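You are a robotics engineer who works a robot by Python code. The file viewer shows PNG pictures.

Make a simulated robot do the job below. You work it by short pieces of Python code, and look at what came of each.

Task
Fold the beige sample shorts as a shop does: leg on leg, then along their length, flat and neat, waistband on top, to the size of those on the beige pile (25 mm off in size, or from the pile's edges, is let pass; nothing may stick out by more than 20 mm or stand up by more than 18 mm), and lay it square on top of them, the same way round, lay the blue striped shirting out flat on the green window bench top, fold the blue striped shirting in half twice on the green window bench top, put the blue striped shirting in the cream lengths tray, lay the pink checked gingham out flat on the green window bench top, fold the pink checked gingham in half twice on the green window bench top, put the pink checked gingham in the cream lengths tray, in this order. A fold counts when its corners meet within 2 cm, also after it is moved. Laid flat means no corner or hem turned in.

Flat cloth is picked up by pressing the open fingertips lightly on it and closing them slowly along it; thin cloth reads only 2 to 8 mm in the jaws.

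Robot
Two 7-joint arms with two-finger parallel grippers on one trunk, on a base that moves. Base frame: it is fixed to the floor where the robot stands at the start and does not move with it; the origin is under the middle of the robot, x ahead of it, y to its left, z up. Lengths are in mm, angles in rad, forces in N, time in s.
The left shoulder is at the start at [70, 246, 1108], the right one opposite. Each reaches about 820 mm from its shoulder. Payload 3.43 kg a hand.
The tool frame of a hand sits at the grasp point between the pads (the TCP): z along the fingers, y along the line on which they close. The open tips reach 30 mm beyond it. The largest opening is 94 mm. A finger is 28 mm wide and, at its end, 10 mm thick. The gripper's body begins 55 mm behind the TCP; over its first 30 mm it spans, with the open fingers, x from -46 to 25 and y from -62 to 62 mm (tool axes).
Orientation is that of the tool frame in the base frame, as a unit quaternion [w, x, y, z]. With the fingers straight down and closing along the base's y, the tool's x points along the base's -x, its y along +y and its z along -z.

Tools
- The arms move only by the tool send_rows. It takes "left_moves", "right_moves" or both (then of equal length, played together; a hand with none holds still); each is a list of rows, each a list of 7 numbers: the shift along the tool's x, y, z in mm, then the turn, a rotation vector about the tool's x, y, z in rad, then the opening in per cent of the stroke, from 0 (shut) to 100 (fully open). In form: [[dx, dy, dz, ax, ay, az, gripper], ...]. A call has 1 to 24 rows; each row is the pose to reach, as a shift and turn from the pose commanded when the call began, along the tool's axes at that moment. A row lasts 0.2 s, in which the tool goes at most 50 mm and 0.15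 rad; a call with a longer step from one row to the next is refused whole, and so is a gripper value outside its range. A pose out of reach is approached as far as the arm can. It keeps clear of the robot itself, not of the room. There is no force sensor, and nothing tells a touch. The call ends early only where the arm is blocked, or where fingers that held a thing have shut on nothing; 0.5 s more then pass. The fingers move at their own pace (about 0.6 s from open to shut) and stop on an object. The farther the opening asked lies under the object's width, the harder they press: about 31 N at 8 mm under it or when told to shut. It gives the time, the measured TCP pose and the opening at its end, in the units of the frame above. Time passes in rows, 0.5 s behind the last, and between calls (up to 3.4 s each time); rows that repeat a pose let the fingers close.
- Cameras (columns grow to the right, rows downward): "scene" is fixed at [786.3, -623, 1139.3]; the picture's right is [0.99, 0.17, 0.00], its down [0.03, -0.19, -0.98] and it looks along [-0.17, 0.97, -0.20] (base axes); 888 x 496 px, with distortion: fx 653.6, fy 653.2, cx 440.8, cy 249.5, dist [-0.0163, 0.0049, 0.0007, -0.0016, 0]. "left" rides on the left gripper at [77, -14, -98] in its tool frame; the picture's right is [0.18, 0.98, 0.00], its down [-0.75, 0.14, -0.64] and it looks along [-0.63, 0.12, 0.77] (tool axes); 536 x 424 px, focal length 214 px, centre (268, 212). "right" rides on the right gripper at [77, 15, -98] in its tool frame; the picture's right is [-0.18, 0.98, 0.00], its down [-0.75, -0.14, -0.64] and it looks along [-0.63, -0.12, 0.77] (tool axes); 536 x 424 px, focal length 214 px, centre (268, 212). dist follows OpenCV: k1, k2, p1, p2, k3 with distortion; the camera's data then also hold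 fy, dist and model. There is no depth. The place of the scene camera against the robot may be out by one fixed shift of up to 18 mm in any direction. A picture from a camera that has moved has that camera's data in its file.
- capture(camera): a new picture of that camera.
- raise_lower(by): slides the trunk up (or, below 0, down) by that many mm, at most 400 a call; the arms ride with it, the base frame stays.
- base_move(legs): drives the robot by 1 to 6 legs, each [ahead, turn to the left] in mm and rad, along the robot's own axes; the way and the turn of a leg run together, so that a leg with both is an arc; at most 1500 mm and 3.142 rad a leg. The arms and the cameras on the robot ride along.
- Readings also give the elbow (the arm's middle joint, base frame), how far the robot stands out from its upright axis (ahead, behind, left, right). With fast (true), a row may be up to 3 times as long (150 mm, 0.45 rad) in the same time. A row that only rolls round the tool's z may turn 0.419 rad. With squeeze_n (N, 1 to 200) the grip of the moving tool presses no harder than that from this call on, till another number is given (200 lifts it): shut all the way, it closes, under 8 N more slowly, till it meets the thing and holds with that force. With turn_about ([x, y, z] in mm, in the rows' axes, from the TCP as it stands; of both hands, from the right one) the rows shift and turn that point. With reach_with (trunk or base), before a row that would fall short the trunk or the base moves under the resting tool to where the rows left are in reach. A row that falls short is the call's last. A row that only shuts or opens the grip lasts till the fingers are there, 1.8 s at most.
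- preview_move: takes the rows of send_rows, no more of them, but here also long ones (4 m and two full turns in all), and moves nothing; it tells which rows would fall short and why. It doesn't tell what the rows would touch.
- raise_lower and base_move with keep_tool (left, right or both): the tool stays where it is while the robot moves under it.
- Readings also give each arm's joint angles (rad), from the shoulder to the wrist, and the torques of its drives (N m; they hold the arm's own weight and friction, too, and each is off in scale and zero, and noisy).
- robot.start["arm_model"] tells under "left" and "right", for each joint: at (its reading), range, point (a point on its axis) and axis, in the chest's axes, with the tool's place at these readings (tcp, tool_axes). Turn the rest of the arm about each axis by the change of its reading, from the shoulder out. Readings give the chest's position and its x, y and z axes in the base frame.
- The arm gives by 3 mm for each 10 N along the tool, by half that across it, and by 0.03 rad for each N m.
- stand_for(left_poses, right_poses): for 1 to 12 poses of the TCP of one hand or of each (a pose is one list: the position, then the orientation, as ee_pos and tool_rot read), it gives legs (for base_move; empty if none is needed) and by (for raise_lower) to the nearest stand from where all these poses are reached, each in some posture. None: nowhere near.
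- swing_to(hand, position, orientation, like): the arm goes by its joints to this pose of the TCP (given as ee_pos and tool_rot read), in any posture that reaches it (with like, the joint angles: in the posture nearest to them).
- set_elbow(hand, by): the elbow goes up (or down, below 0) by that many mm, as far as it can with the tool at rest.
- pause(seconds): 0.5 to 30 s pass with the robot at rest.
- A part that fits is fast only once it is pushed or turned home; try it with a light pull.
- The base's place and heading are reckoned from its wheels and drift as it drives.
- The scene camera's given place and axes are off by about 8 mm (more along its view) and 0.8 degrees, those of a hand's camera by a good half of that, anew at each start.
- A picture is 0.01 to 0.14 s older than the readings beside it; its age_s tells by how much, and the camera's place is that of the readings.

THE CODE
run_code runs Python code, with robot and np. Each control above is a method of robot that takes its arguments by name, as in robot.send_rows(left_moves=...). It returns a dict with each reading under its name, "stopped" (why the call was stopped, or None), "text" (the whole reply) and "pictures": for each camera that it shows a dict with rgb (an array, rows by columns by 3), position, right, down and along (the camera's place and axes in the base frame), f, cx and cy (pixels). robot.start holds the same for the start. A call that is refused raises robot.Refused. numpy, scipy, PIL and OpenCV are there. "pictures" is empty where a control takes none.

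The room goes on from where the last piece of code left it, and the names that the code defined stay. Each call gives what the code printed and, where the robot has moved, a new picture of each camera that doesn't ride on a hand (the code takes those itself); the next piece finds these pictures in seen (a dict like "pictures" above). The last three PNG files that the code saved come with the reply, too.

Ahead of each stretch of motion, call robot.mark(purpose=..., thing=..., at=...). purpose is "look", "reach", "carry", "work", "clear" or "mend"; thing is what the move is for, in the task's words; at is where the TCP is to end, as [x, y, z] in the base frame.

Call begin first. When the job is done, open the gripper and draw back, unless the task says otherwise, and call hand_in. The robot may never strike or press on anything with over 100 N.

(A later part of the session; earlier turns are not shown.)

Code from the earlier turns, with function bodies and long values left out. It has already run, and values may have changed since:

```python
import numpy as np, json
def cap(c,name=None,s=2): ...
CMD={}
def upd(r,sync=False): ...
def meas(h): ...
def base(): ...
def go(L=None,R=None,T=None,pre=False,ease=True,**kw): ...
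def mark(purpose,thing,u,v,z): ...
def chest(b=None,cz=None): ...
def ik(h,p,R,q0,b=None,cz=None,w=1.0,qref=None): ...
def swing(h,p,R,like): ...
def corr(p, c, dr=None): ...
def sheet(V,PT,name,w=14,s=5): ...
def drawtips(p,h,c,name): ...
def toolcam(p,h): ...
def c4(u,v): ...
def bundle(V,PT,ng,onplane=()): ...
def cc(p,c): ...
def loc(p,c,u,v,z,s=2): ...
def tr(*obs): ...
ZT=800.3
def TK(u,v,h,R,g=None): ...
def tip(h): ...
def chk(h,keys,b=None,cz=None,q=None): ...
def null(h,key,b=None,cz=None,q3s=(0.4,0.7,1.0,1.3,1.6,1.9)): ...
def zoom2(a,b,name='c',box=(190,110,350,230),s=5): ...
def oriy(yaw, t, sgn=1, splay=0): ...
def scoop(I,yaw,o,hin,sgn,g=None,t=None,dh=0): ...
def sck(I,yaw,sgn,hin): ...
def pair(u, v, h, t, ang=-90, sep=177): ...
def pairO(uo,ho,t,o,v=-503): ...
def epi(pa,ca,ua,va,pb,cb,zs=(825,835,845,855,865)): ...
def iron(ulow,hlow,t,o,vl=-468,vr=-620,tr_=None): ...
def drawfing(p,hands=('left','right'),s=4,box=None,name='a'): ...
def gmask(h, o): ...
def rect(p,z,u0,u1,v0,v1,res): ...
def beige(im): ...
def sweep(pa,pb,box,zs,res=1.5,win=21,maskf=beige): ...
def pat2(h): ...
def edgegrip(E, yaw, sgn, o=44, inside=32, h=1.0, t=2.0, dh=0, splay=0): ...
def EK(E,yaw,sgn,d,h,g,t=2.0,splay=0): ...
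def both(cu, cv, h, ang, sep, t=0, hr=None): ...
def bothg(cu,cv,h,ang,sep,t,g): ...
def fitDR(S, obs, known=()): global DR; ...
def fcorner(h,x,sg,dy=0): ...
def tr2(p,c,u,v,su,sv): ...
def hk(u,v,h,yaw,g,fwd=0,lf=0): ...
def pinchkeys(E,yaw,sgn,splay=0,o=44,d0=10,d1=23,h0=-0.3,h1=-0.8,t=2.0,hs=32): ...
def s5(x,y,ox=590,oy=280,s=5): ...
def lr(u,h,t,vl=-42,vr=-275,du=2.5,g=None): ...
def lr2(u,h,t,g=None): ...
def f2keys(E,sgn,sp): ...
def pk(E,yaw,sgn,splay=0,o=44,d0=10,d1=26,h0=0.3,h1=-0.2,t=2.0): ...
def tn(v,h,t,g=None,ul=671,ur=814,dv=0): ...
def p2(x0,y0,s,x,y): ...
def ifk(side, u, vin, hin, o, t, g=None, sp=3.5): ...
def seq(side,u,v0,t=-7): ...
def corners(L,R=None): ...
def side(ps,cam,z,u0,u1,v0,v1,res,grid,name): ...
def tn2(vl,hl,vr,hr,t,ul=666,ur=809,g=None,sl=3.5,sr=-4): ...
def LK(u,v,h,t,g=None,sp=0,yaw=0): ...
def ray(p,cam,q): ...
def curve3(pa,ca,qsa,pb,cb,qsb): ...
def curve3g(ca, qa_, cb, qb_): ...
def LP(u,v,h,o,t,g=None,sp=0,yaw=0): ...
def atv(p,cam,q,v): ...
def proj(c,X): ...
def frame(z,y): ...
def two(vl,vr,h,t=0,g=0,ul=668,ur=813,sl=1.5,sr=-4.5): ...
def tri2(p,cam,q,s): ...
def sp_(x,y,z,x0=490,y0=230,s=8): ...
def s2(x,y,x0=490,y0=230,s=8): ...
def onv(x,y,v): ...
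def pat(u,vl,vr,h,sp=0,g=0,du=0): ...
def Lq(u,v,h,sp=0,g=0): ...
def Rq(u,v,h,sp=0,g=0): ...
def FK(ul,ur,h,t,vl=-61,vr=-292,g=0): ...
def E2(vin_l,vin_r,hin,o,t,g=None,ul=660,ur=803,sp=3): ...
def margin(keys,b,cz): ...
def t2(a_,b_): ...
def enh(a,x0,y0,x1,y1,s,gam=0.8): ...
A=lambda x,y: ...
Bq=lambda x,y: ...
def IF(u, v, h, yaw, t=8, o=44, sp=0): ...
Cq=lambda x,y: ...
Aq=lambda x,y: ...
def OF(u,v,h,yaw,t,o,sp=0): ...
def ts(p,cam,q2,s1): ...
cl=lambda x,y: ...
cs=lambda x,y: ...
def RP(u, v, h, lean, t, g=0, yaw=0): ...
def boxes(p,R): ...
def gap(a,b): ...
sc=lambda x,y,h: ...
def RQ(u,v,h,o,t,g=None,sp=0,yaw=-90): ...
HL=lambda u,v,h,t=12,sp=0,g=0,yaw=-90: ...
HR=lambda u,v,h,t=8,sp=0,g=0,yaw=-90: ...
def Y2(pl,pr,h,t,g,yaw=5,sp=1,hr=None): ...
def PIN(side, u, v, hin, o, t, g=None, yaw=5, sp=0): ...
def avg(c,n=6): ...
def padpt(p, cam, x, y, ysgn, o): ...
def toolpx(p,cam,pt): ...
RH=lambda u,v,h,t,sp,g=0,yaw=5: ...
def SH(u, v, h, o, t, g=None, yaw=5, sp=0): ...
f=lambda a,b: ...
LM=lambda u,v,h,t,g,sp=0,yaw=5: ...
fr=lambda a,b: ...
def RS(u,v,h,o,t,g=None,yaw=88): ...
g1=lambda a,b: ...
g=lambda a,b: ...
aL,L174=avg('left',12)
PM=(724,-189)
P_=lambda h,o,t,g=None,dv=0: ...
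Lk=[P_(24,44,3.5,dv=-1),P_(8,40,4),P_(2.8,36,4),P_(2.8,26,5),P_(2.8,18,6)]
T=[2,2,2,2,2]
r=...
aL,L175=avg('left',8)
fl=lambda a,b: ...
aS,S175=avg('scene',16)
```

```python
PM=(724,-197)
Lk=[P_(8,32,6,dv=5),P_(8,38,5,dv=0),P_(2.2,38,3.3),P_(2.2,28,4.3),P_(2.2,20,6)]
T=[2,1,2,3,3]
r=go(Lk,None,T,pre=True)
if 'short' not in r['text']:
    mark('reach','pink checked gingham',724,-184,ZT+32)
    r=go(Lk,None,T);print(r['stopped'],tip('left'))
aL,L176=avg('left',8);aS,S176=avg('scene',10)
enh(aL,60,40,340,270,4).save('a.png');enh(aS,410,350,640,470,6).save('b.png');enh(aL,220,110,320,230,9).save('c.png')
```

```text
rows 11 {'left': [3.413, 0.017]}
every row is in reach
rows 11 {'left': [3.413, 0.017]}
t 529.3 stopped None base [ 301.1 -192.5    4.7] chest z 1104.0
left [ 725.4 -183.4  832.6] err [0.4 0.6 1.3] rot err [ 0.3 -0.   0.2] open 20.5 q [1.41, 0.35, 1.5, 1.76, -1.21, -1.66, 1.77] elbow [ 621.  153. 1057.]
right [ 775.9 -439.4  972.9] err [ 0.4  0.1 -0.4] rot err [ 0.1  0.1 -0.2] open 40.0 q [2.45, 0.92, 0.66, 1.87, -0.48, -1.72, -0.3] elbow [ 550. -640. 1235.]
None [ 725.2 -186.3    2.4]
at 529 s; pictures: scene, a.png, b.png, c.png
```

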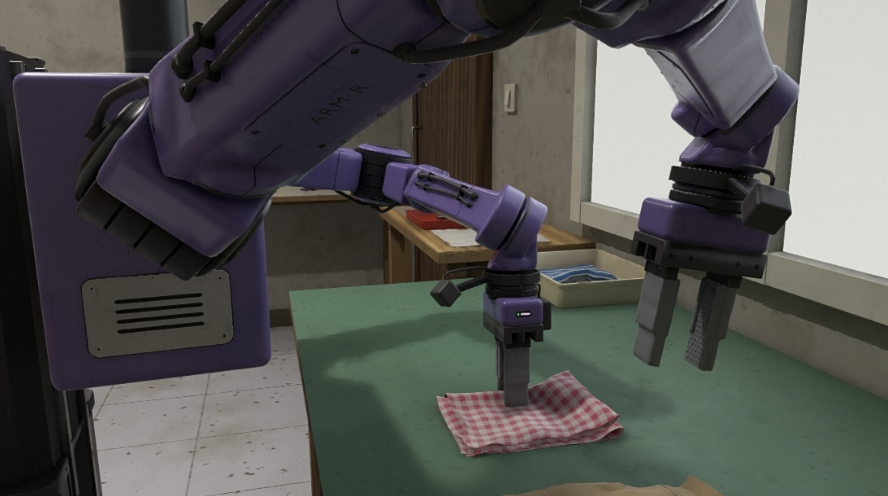

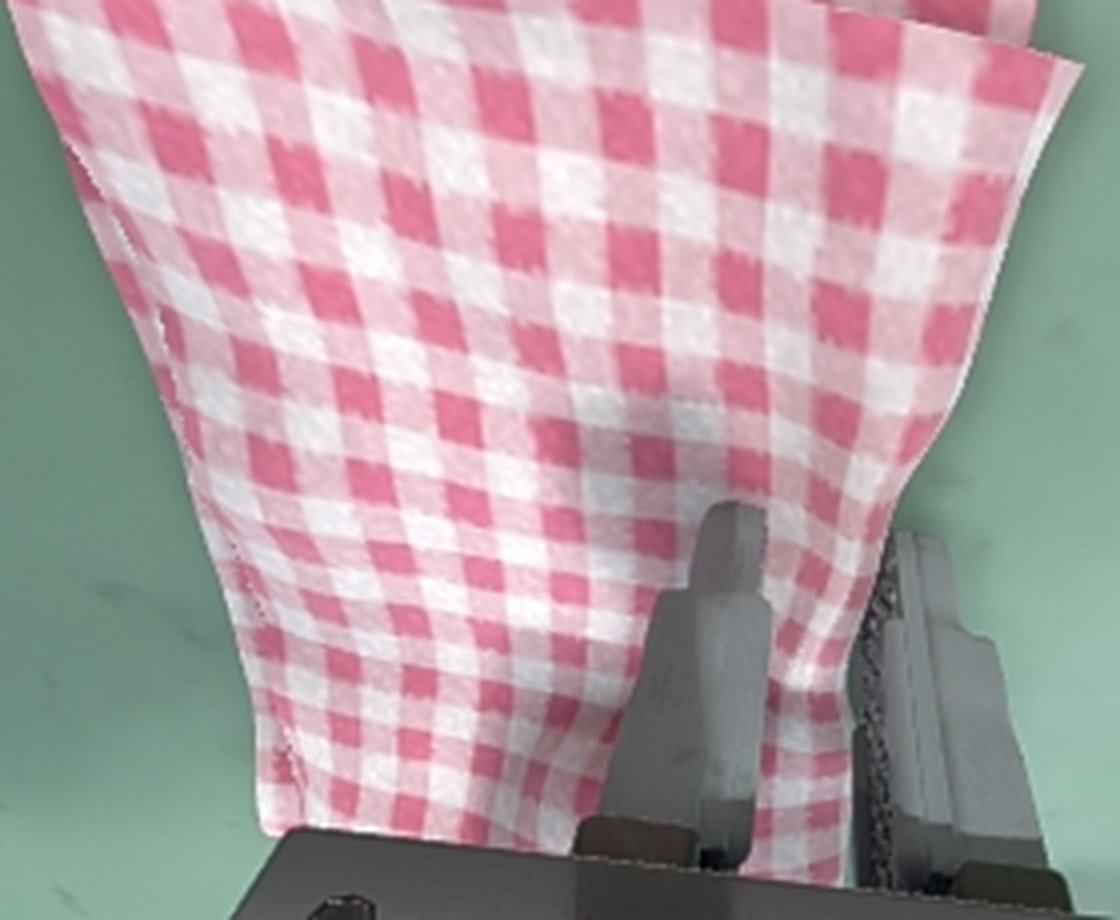

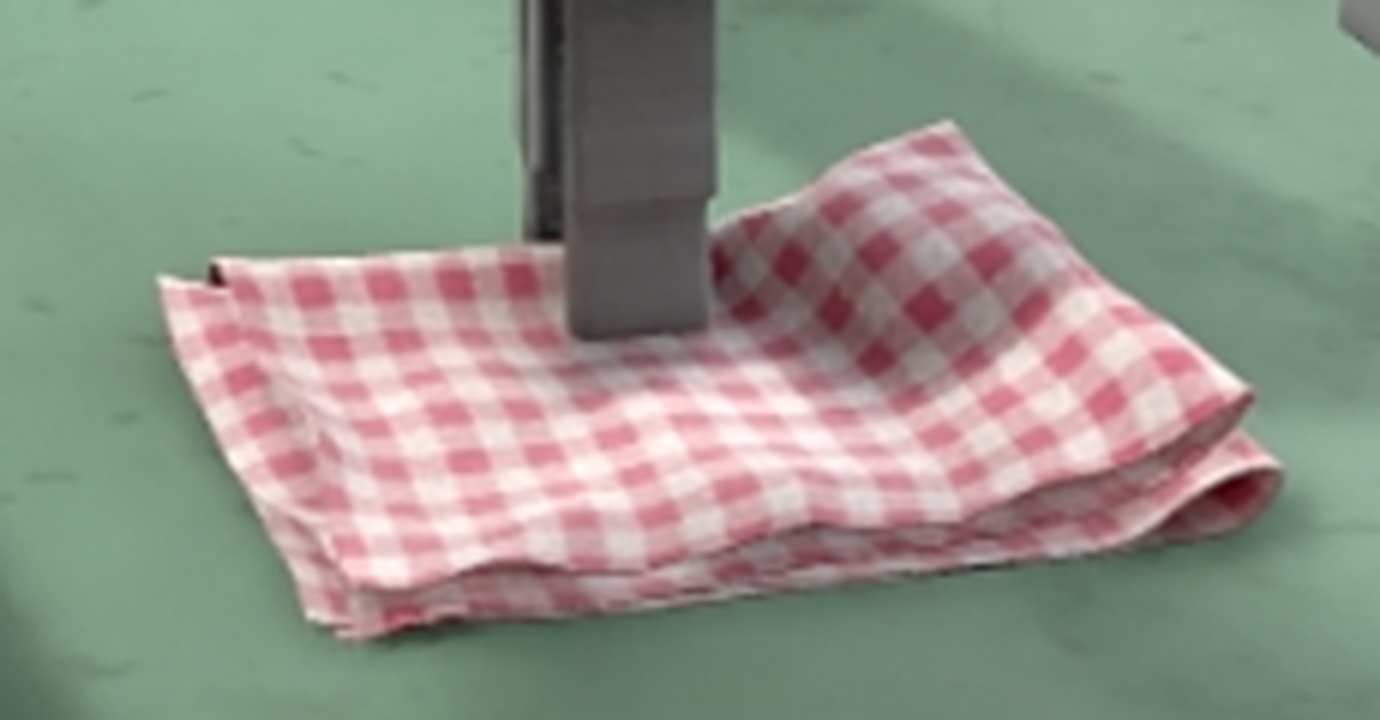

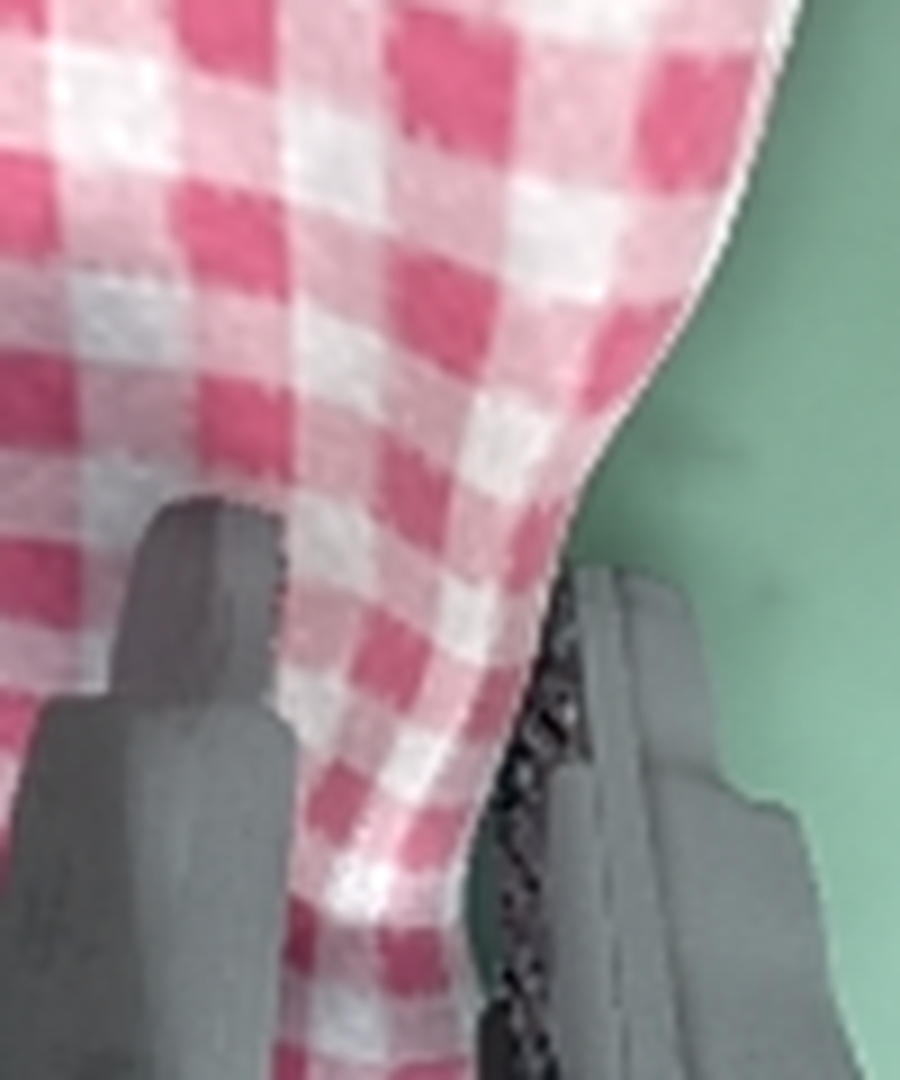

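```python
Lk=[P_(2.2,13,6),P_(2.2,7,6,g=0),P_(2.2,7,6,g=0)]
T=[3,2,2]
r=go(Lk[:1],None,T[:1],ease=False);print(r['stopped'],tip('left'))
aL,L177=avg('left',8);aS,S177=avg('scene',10)
enh(aL,60,40,340,270,4).save('a.png');enh(aS,410,350,640,470,6).save('b.png');enh(aL,220,110,320,230,9).save('c.png')
```

```text
rows 3 {'left': [1.167, 0.0]}
t 530.2 stopped None base [ 301.1 -192.5    4.7] chest z 1104.0
left [ 724.9 -186.5  832.6] err [0.3 1.  0.9] rot err [ 0.1  0.  -0.3] open 14.3 q [1.41, 0.34, 1.5, 1.76, -1.21, -1.65, 1.76] elbow [ 622.  150. 1057.]
right [ 775.9 -439.2  973. ] err [ 0.4  0.3 -0.3] rot err [ 0.1  0.1 -0.2] open 40.0 q [2.45, 0.92, 0.66, 1.87, -0.48, -1.72, -0.3] elbow [ 549. -640. 1235.]
None [ 724.7 -189.6    2.5]
at 530 s; pictures: scene, a.png, b.png, c.png
```

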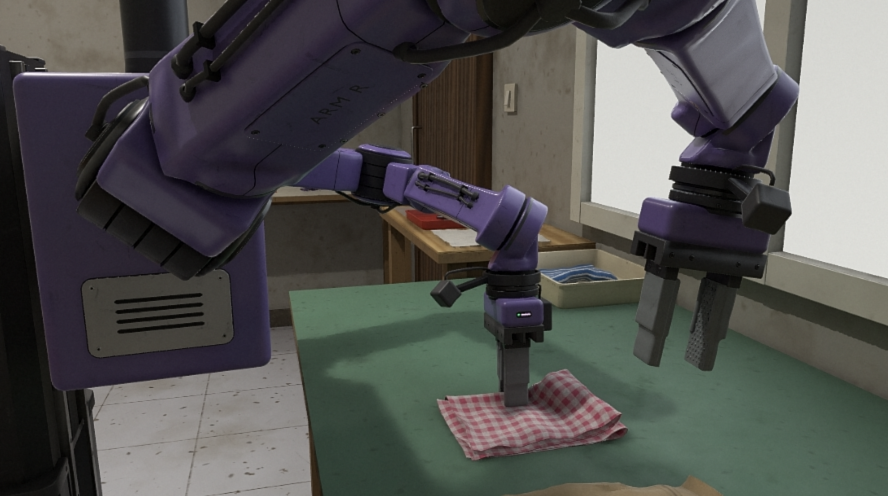

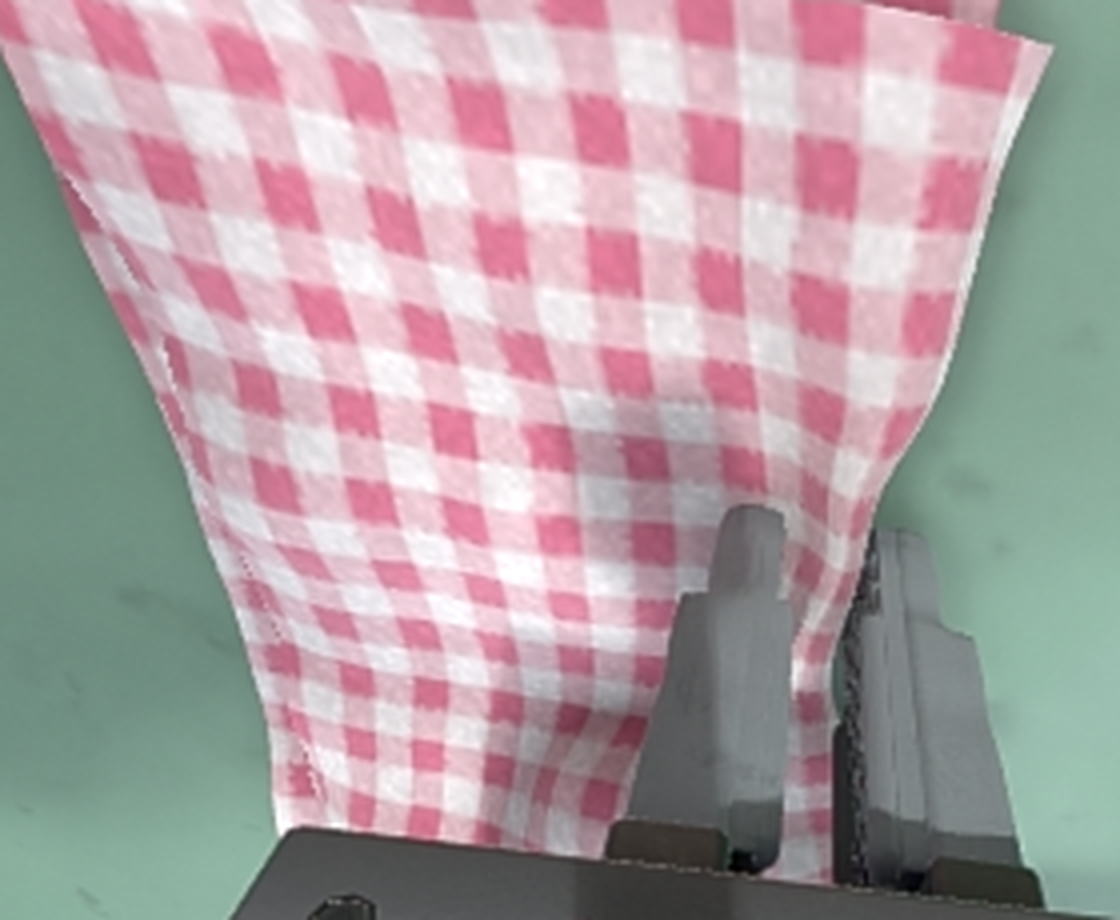

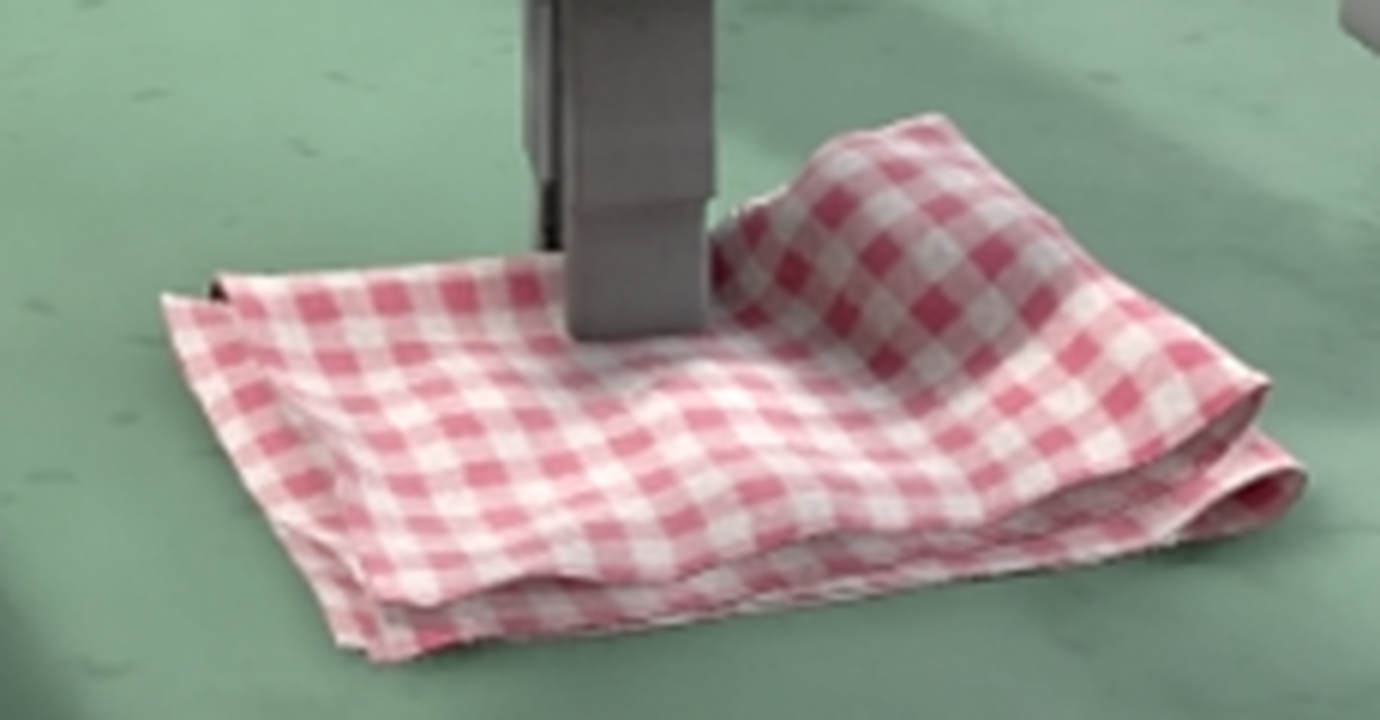

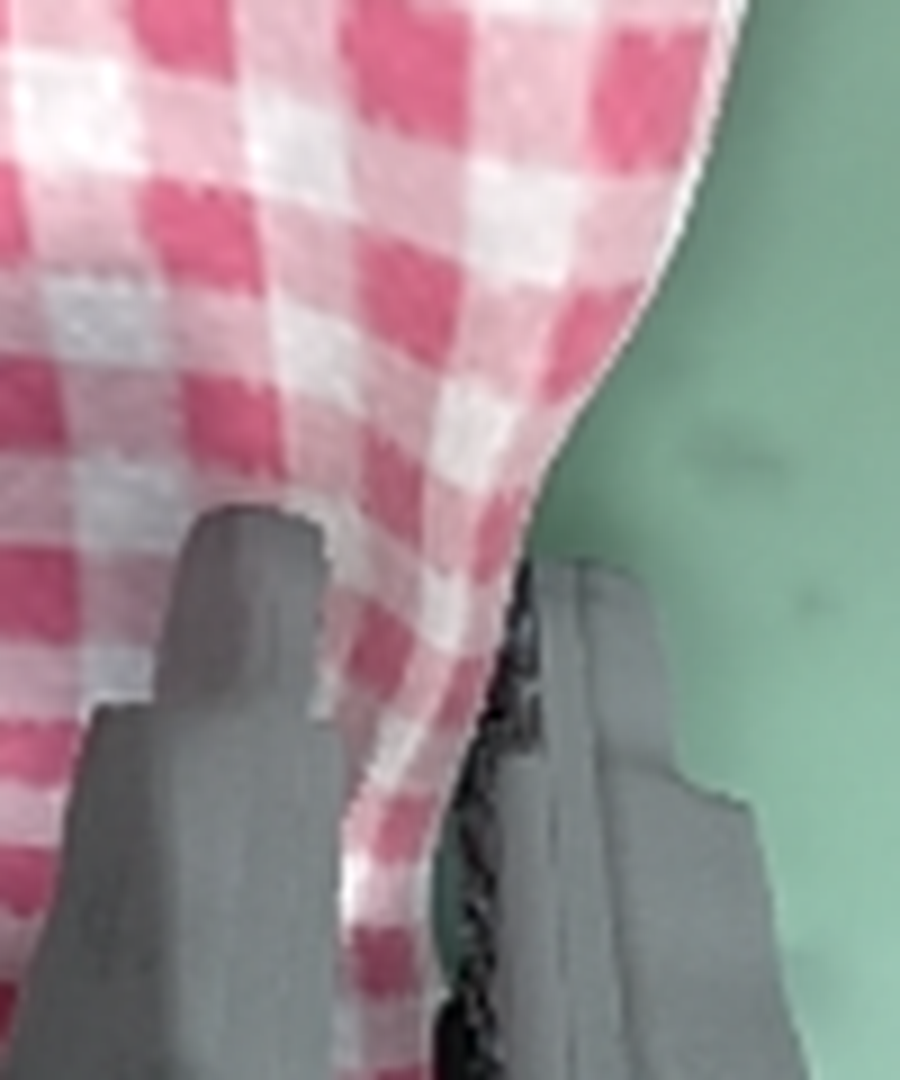

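```python
Lk=[P_(4.4,13,8),P_(4.2,4,8,g=0),P_(4.2,4,8,g=0)]
T=[1,2,2]
r=go(Lk,None,T,ease=False);print(r['stopped'],tip('left'))
aL,L178=avg('left',8);aS,S178=avg('scene',10)
enh(aL,60,40,340,270,4).save('a.png');enh(aS,410,350,640,470,6).save('b.png');enh(aL,220,110,320,230,9).save('c.png')
```

```text
rows 5 {'left': [2.238, 0.035]}
t 531.4 stopped None base [ 301.1 -192.5    4.7] chest z 1103.4
left [ 724.8 -190.8  834.3] err [0.4 0.  0.4] rot err [ 0.1 -0.1 -0. ] open 3.2 q [1.38, 0.35, 1.53, 1.76, -1.23, -1.64, 1.75] elbow [ 620.  153. 1050.]
right [ 775.9 -439.1  973.1] err [ 0.4  0.4 -0.2] rot err [ 0.1  0.1 -0.2] open 40.0 q [2.45, 0.92, 0.66, 1.87, -0.48, -1.72, -0.29] elbow [ 549. -641. 1235.]
None [ 724.6 -195.     4.3]
at 531 s; pictures: scene, a.png, b.png, c.png
```

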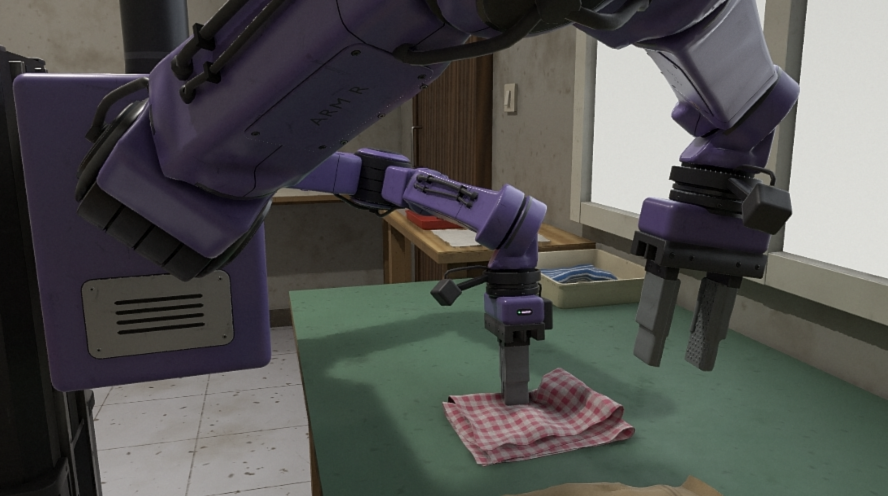

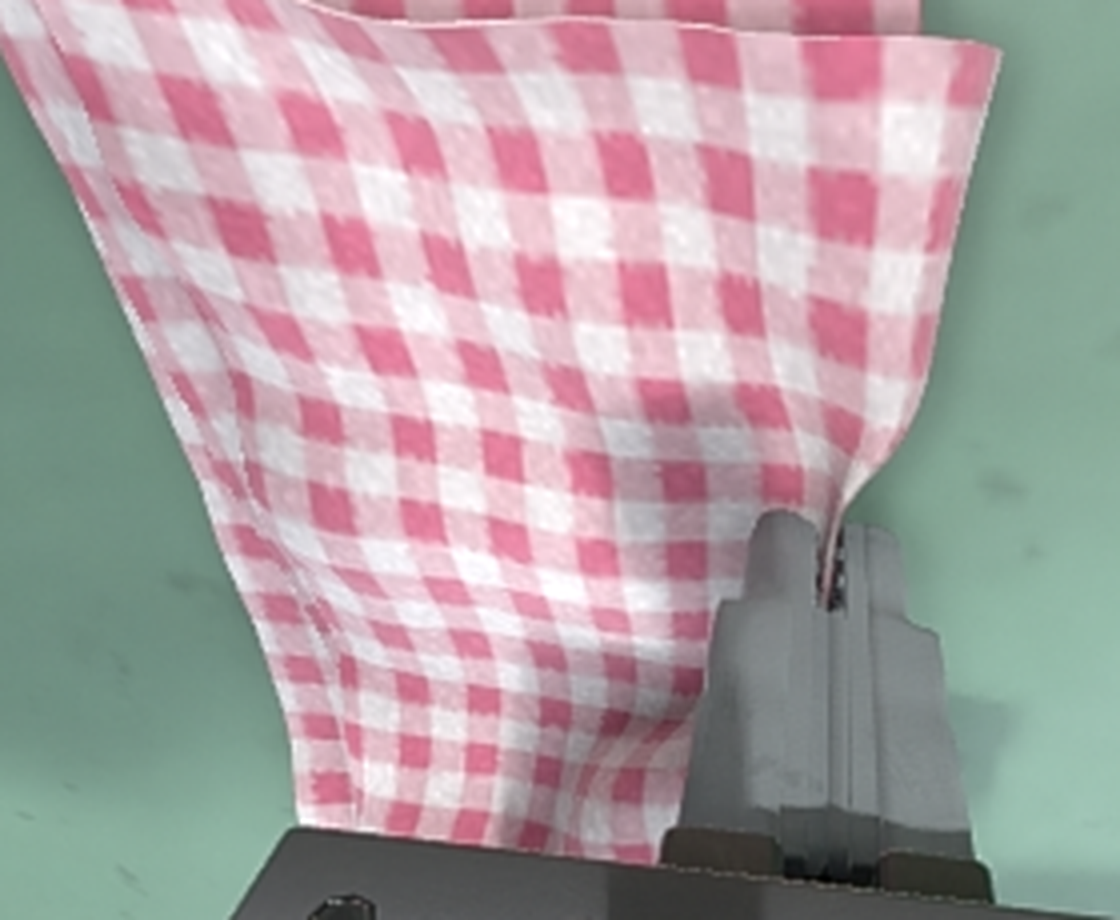

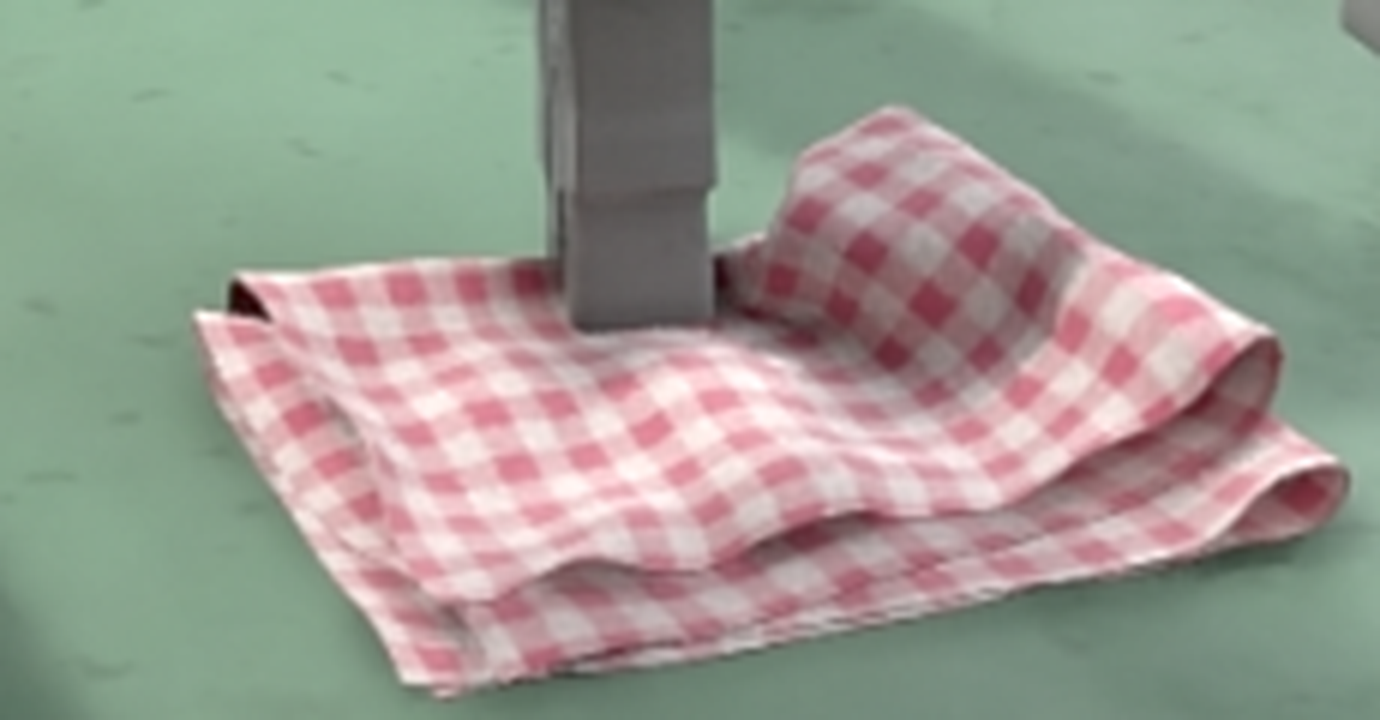

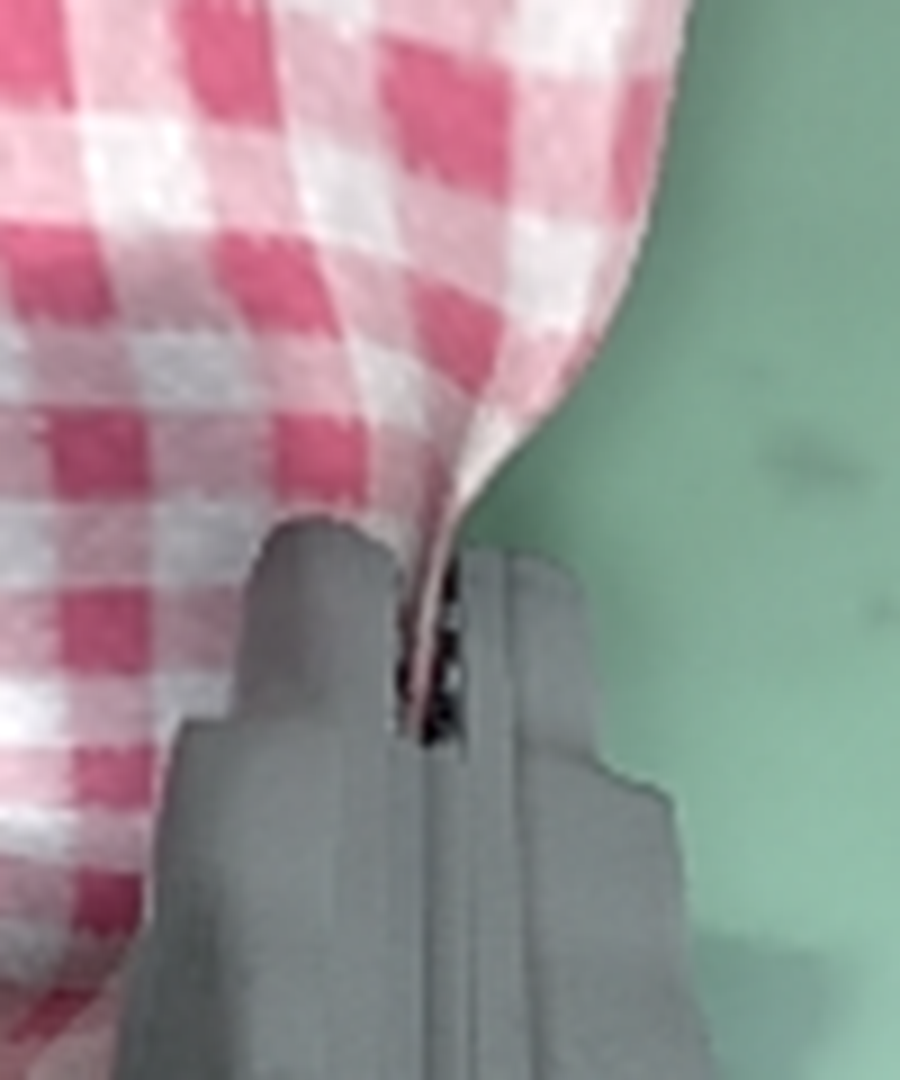

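```python
Lk=[LM(724.5,-198,25,-8,0,yaw=-4),LM(724.5,-208,70,-6,0,yaw=-3)]
T=[2,3]
r=go(Lk,None,T,pre=True)
if 'short' not in r['text']:
    mark('carry','pink checked gingham',725,-205,ZT+100)
    r=go(Lk,None,T);print(r['stopped'],tip('left'))
aL,L179=avg('left',8);aS,S179=avg('scene',10)
enh(aL,100,20,380,270,4).save('a.png');enh(aS,410,310,660,480,5).save('b.png');cap('right','c')
```

```text
rows 5 {'left': [18.24, 0.018]}
every row is in reach
rows 5 {'left': [18.24, 0.018]}
t 533.1 stopped None base [ 301.1 -192.5    4.7] chest z 1105.3
left [ 724.9 -204.7  900. ] err [ 0.2  0.2 -0.1] rot err [-0.1 -0.1 -0.1] open 3.2 q [1.53, 0.3, 1.57, 1.75, -1.04, -1.76, 1.86] elbow [ 629.  138. 1093.]
right [ 776.1 -439.3  972.8] err [ 0.5  0.2 -0.5] rot err [ 0.1  0.1 -0.2] open 40.0 q [2.44, 0.92, 0.66, 1.87, -0.48, -1.72, -0.3] elbow [ 550. -640. 1236.]
None [ 724.8 -207.9   69.9]
at 533 s; pictures: scene, a.png, b.png, c.png
```

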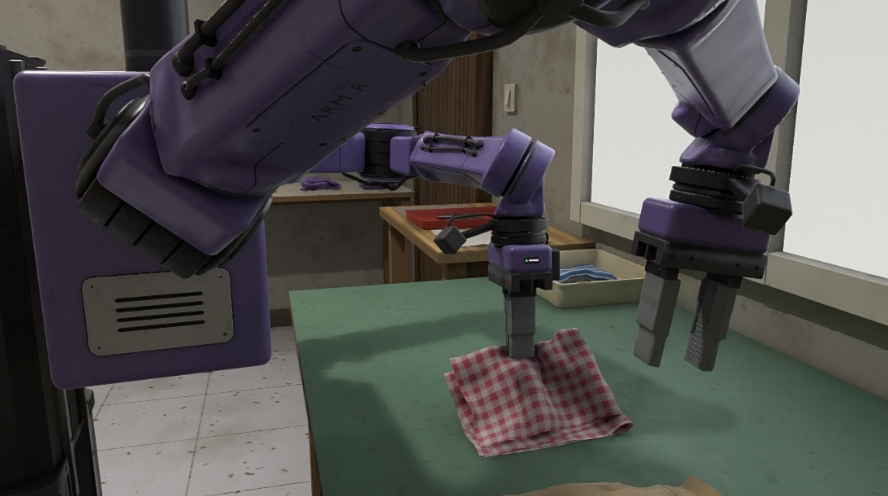

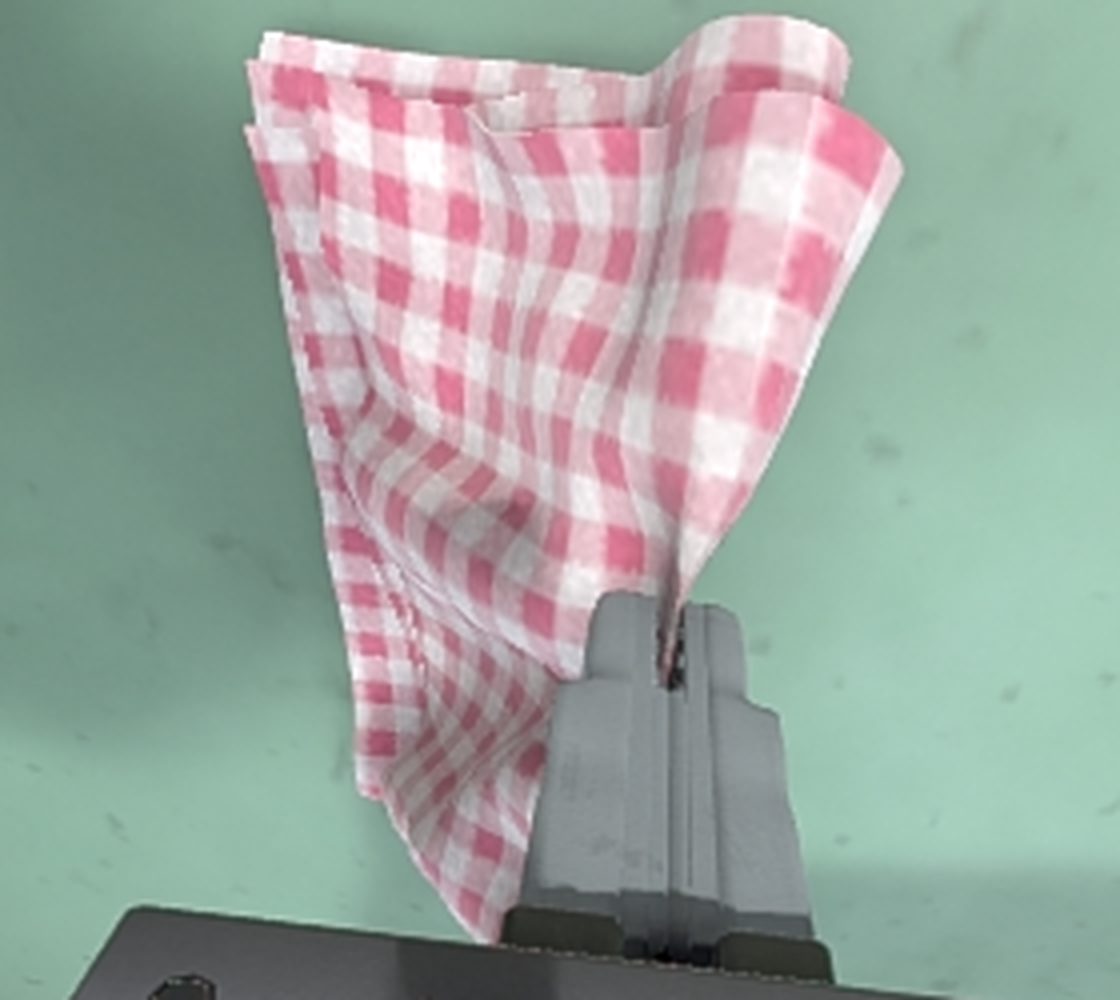

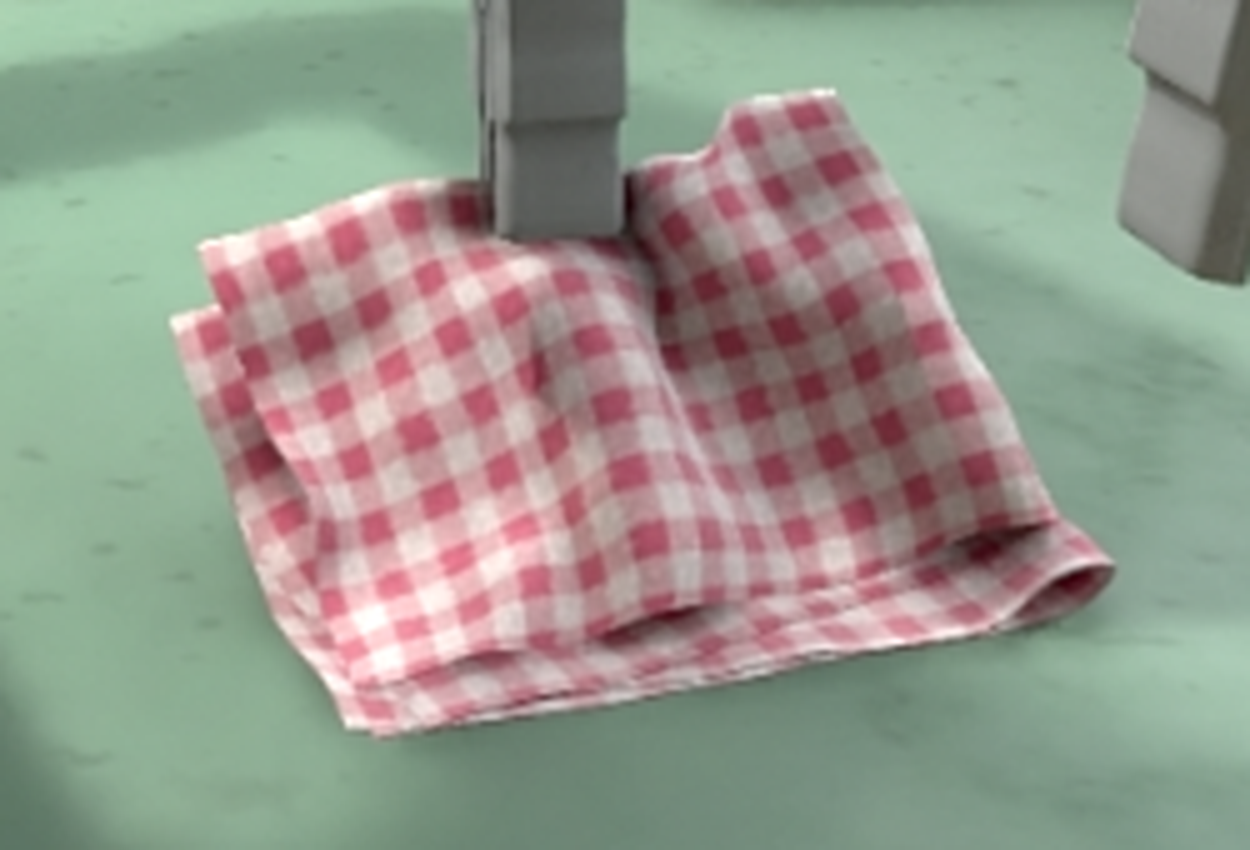

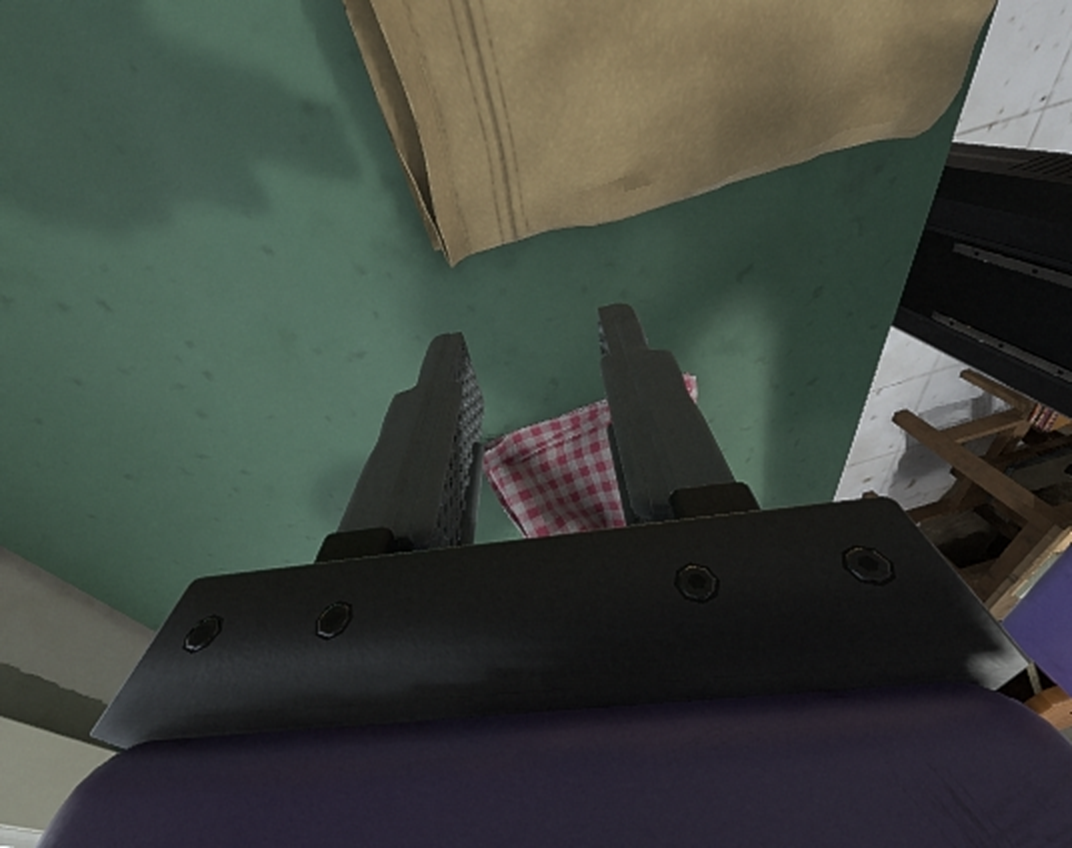

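```python
Lk=[LM(728,-215,140,-3,0,yaw=-1),LM(750,-150,222,0,0,yaw=3)]
T=[3,5]
r=go(Lk,None,T,pre=True)
if 'short' not in r['text']:
    mark('carry','pink checked gingham',750,-150,ZT+252)
    r=go(Lk,None,T);print(r['stopped'],tip('left'))
aL,L180=avg('left',8);aS,S180=avg('scene',10)
enh(aL,150,60,380,270,5).save('a.png');enh(aS,430,190,640,390,5).save('b.png');cap('left','c')
```

```text
rows 8 {'left': [26.586, 0.023]}
every row is in reach
rows 8 {'left': [26.586, 0.023]}
t 535.1 stopped None base [ 301.1 -192.5    4.7] chest z 1103.1
left [ 750.3 -150.1 1052.1] err [ 0.3 -0.1 -0.2] rot err [ 0. -0. -0.] open 3.2 q [1.91, 0.35, 1.59, 1.64, -0.55, -2.07, 1.97] elbow [ 609.  151. 1196.]
right [ 776.1 -439.3  972.9] err [ 0.5  0.2 -0.4] rot err [ 0.1  0.1 -0.2] open 40.0 q [2.45, 0.92, 0.66, 1.87, -0.48, -1.72, -0.29] elbow [ 549. -641. 1235.]
None [ 750.3 -150.1  221.8]
at 536 s; pictures: scene, a.png, b.png, c.png
```

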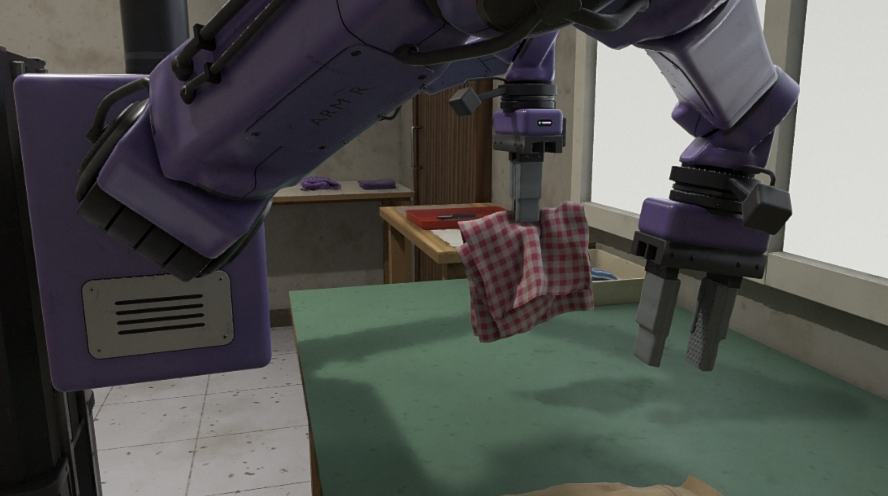

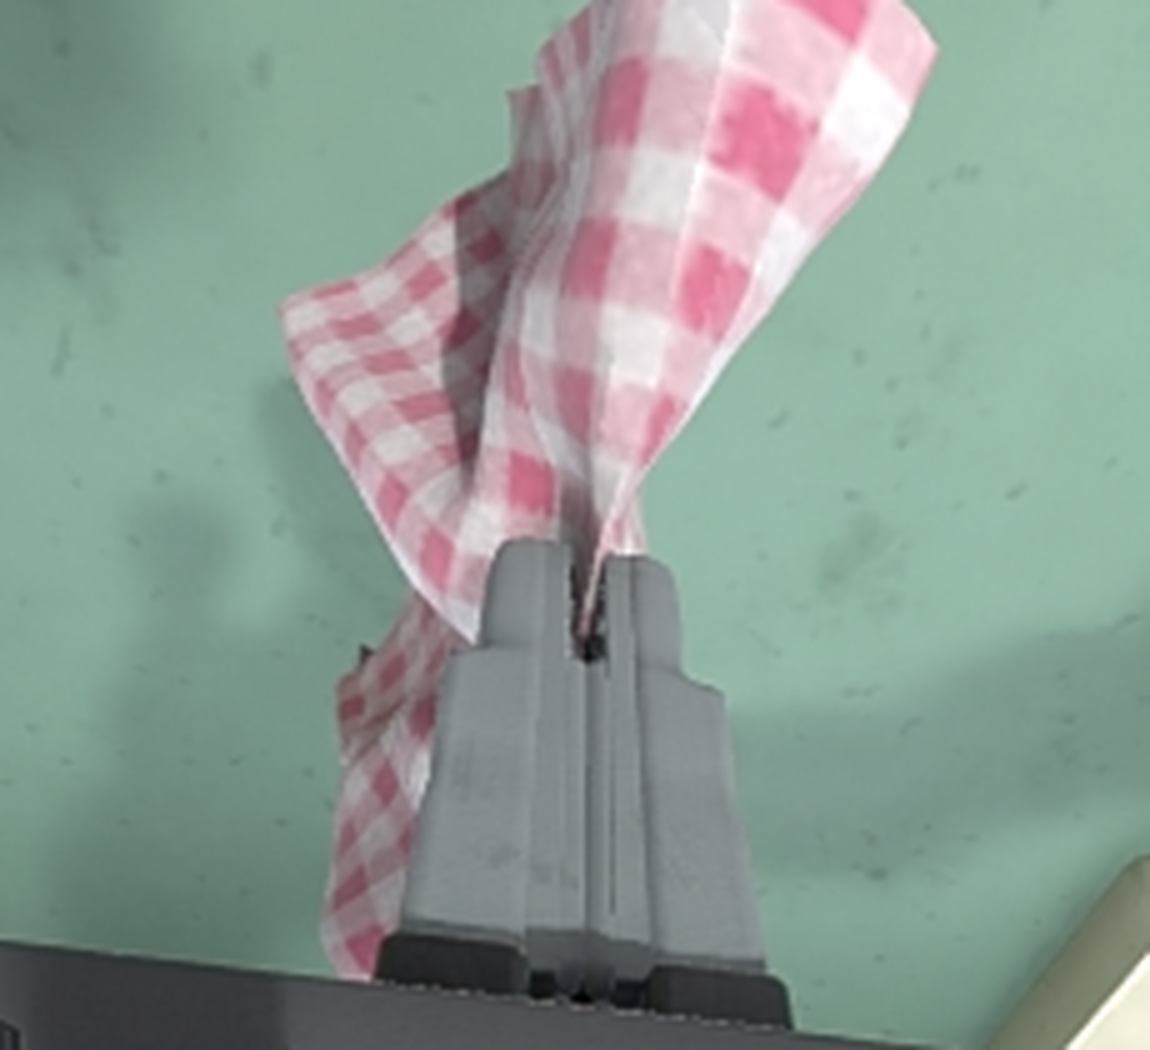

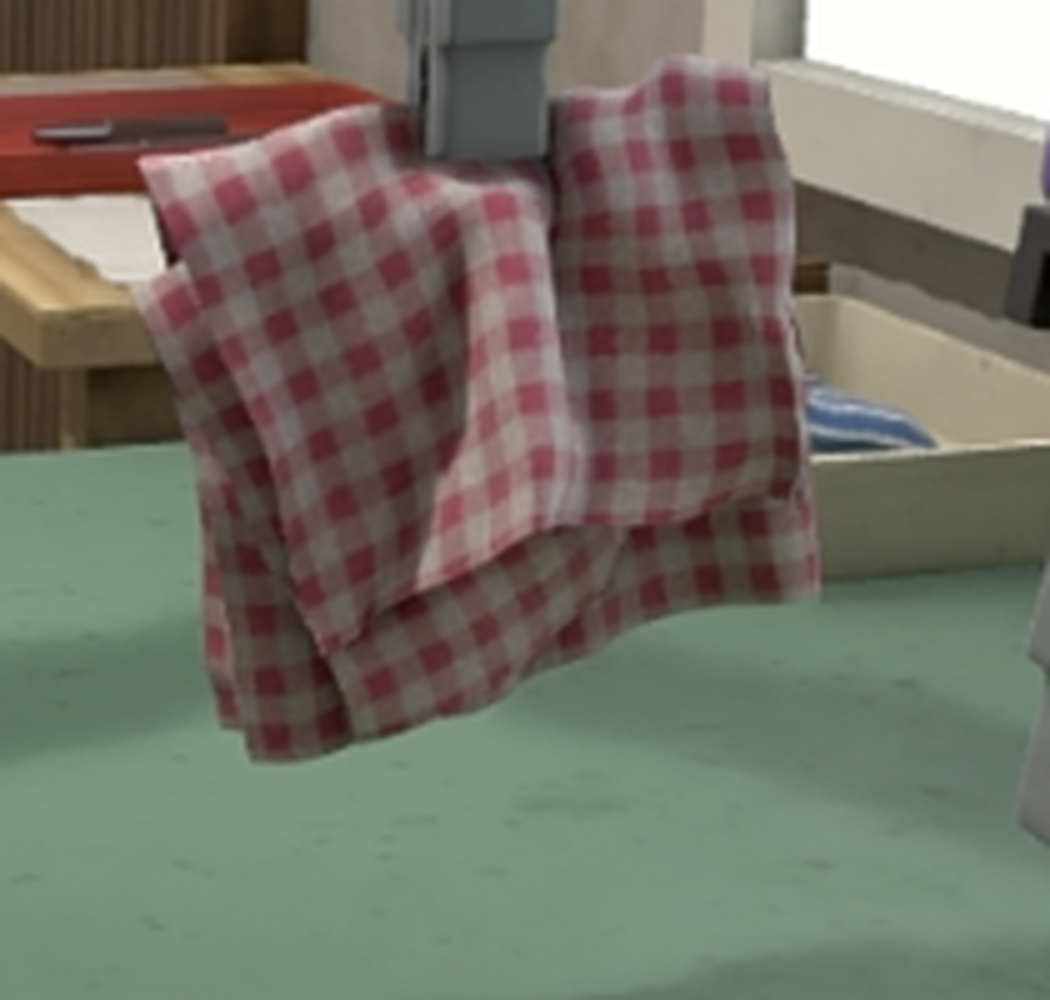

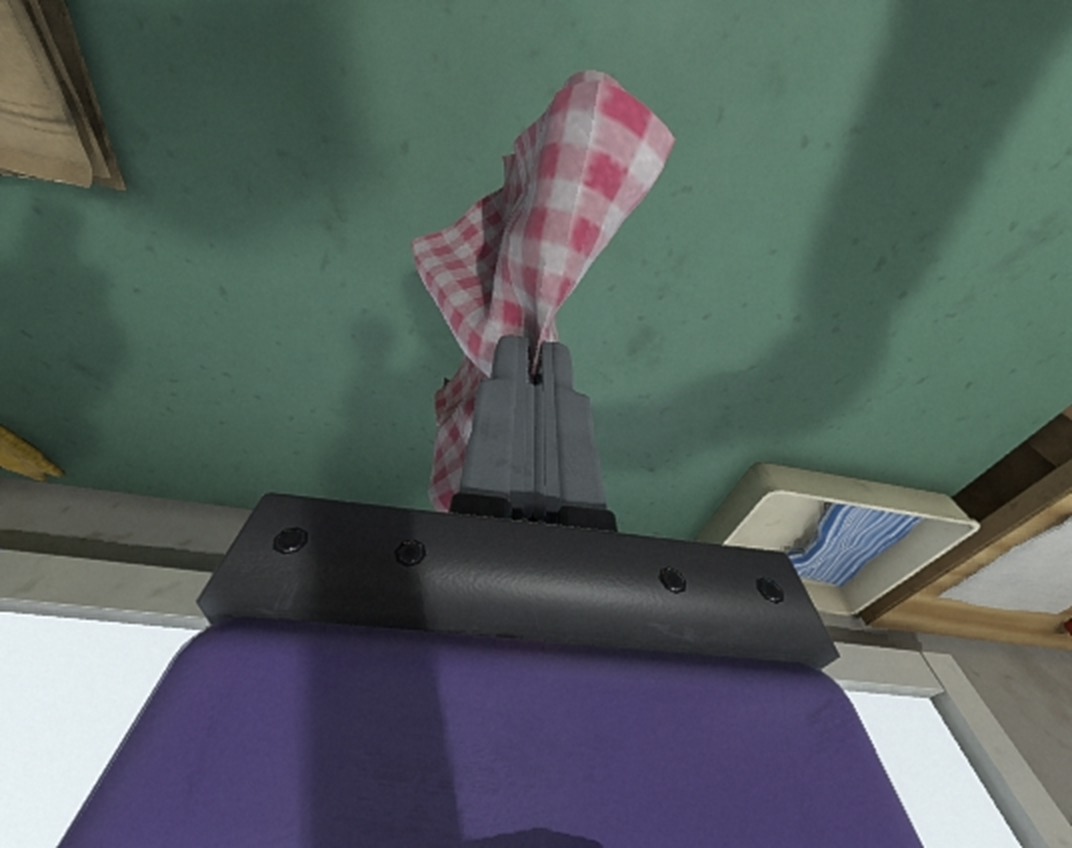

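```python
mark('carry','pink checked gingham',918,-235,ZT+252)
r=robot.base_move(legs=[[168,-0.16]]);upd(r,True);CMD['left'][2]=0
print(r['stopped'],base(),tip('left'),tip('right'),r['left_opening'])
P,R_=meas('left');print(np.degrees(np.arctan2(-R_[1,0],-R_[0,0])))
L181=cap('left','a');S181=cap('scene','b')
```

```text
None [ 470.44874428 -193.13836751   -4.74025185] [ 919.8 -223.9  221.3] [ 892.5 -512.4  142.7] 3.2
-6.504746770207213
at 539 s; pictures: scene, a.png, b.png
```

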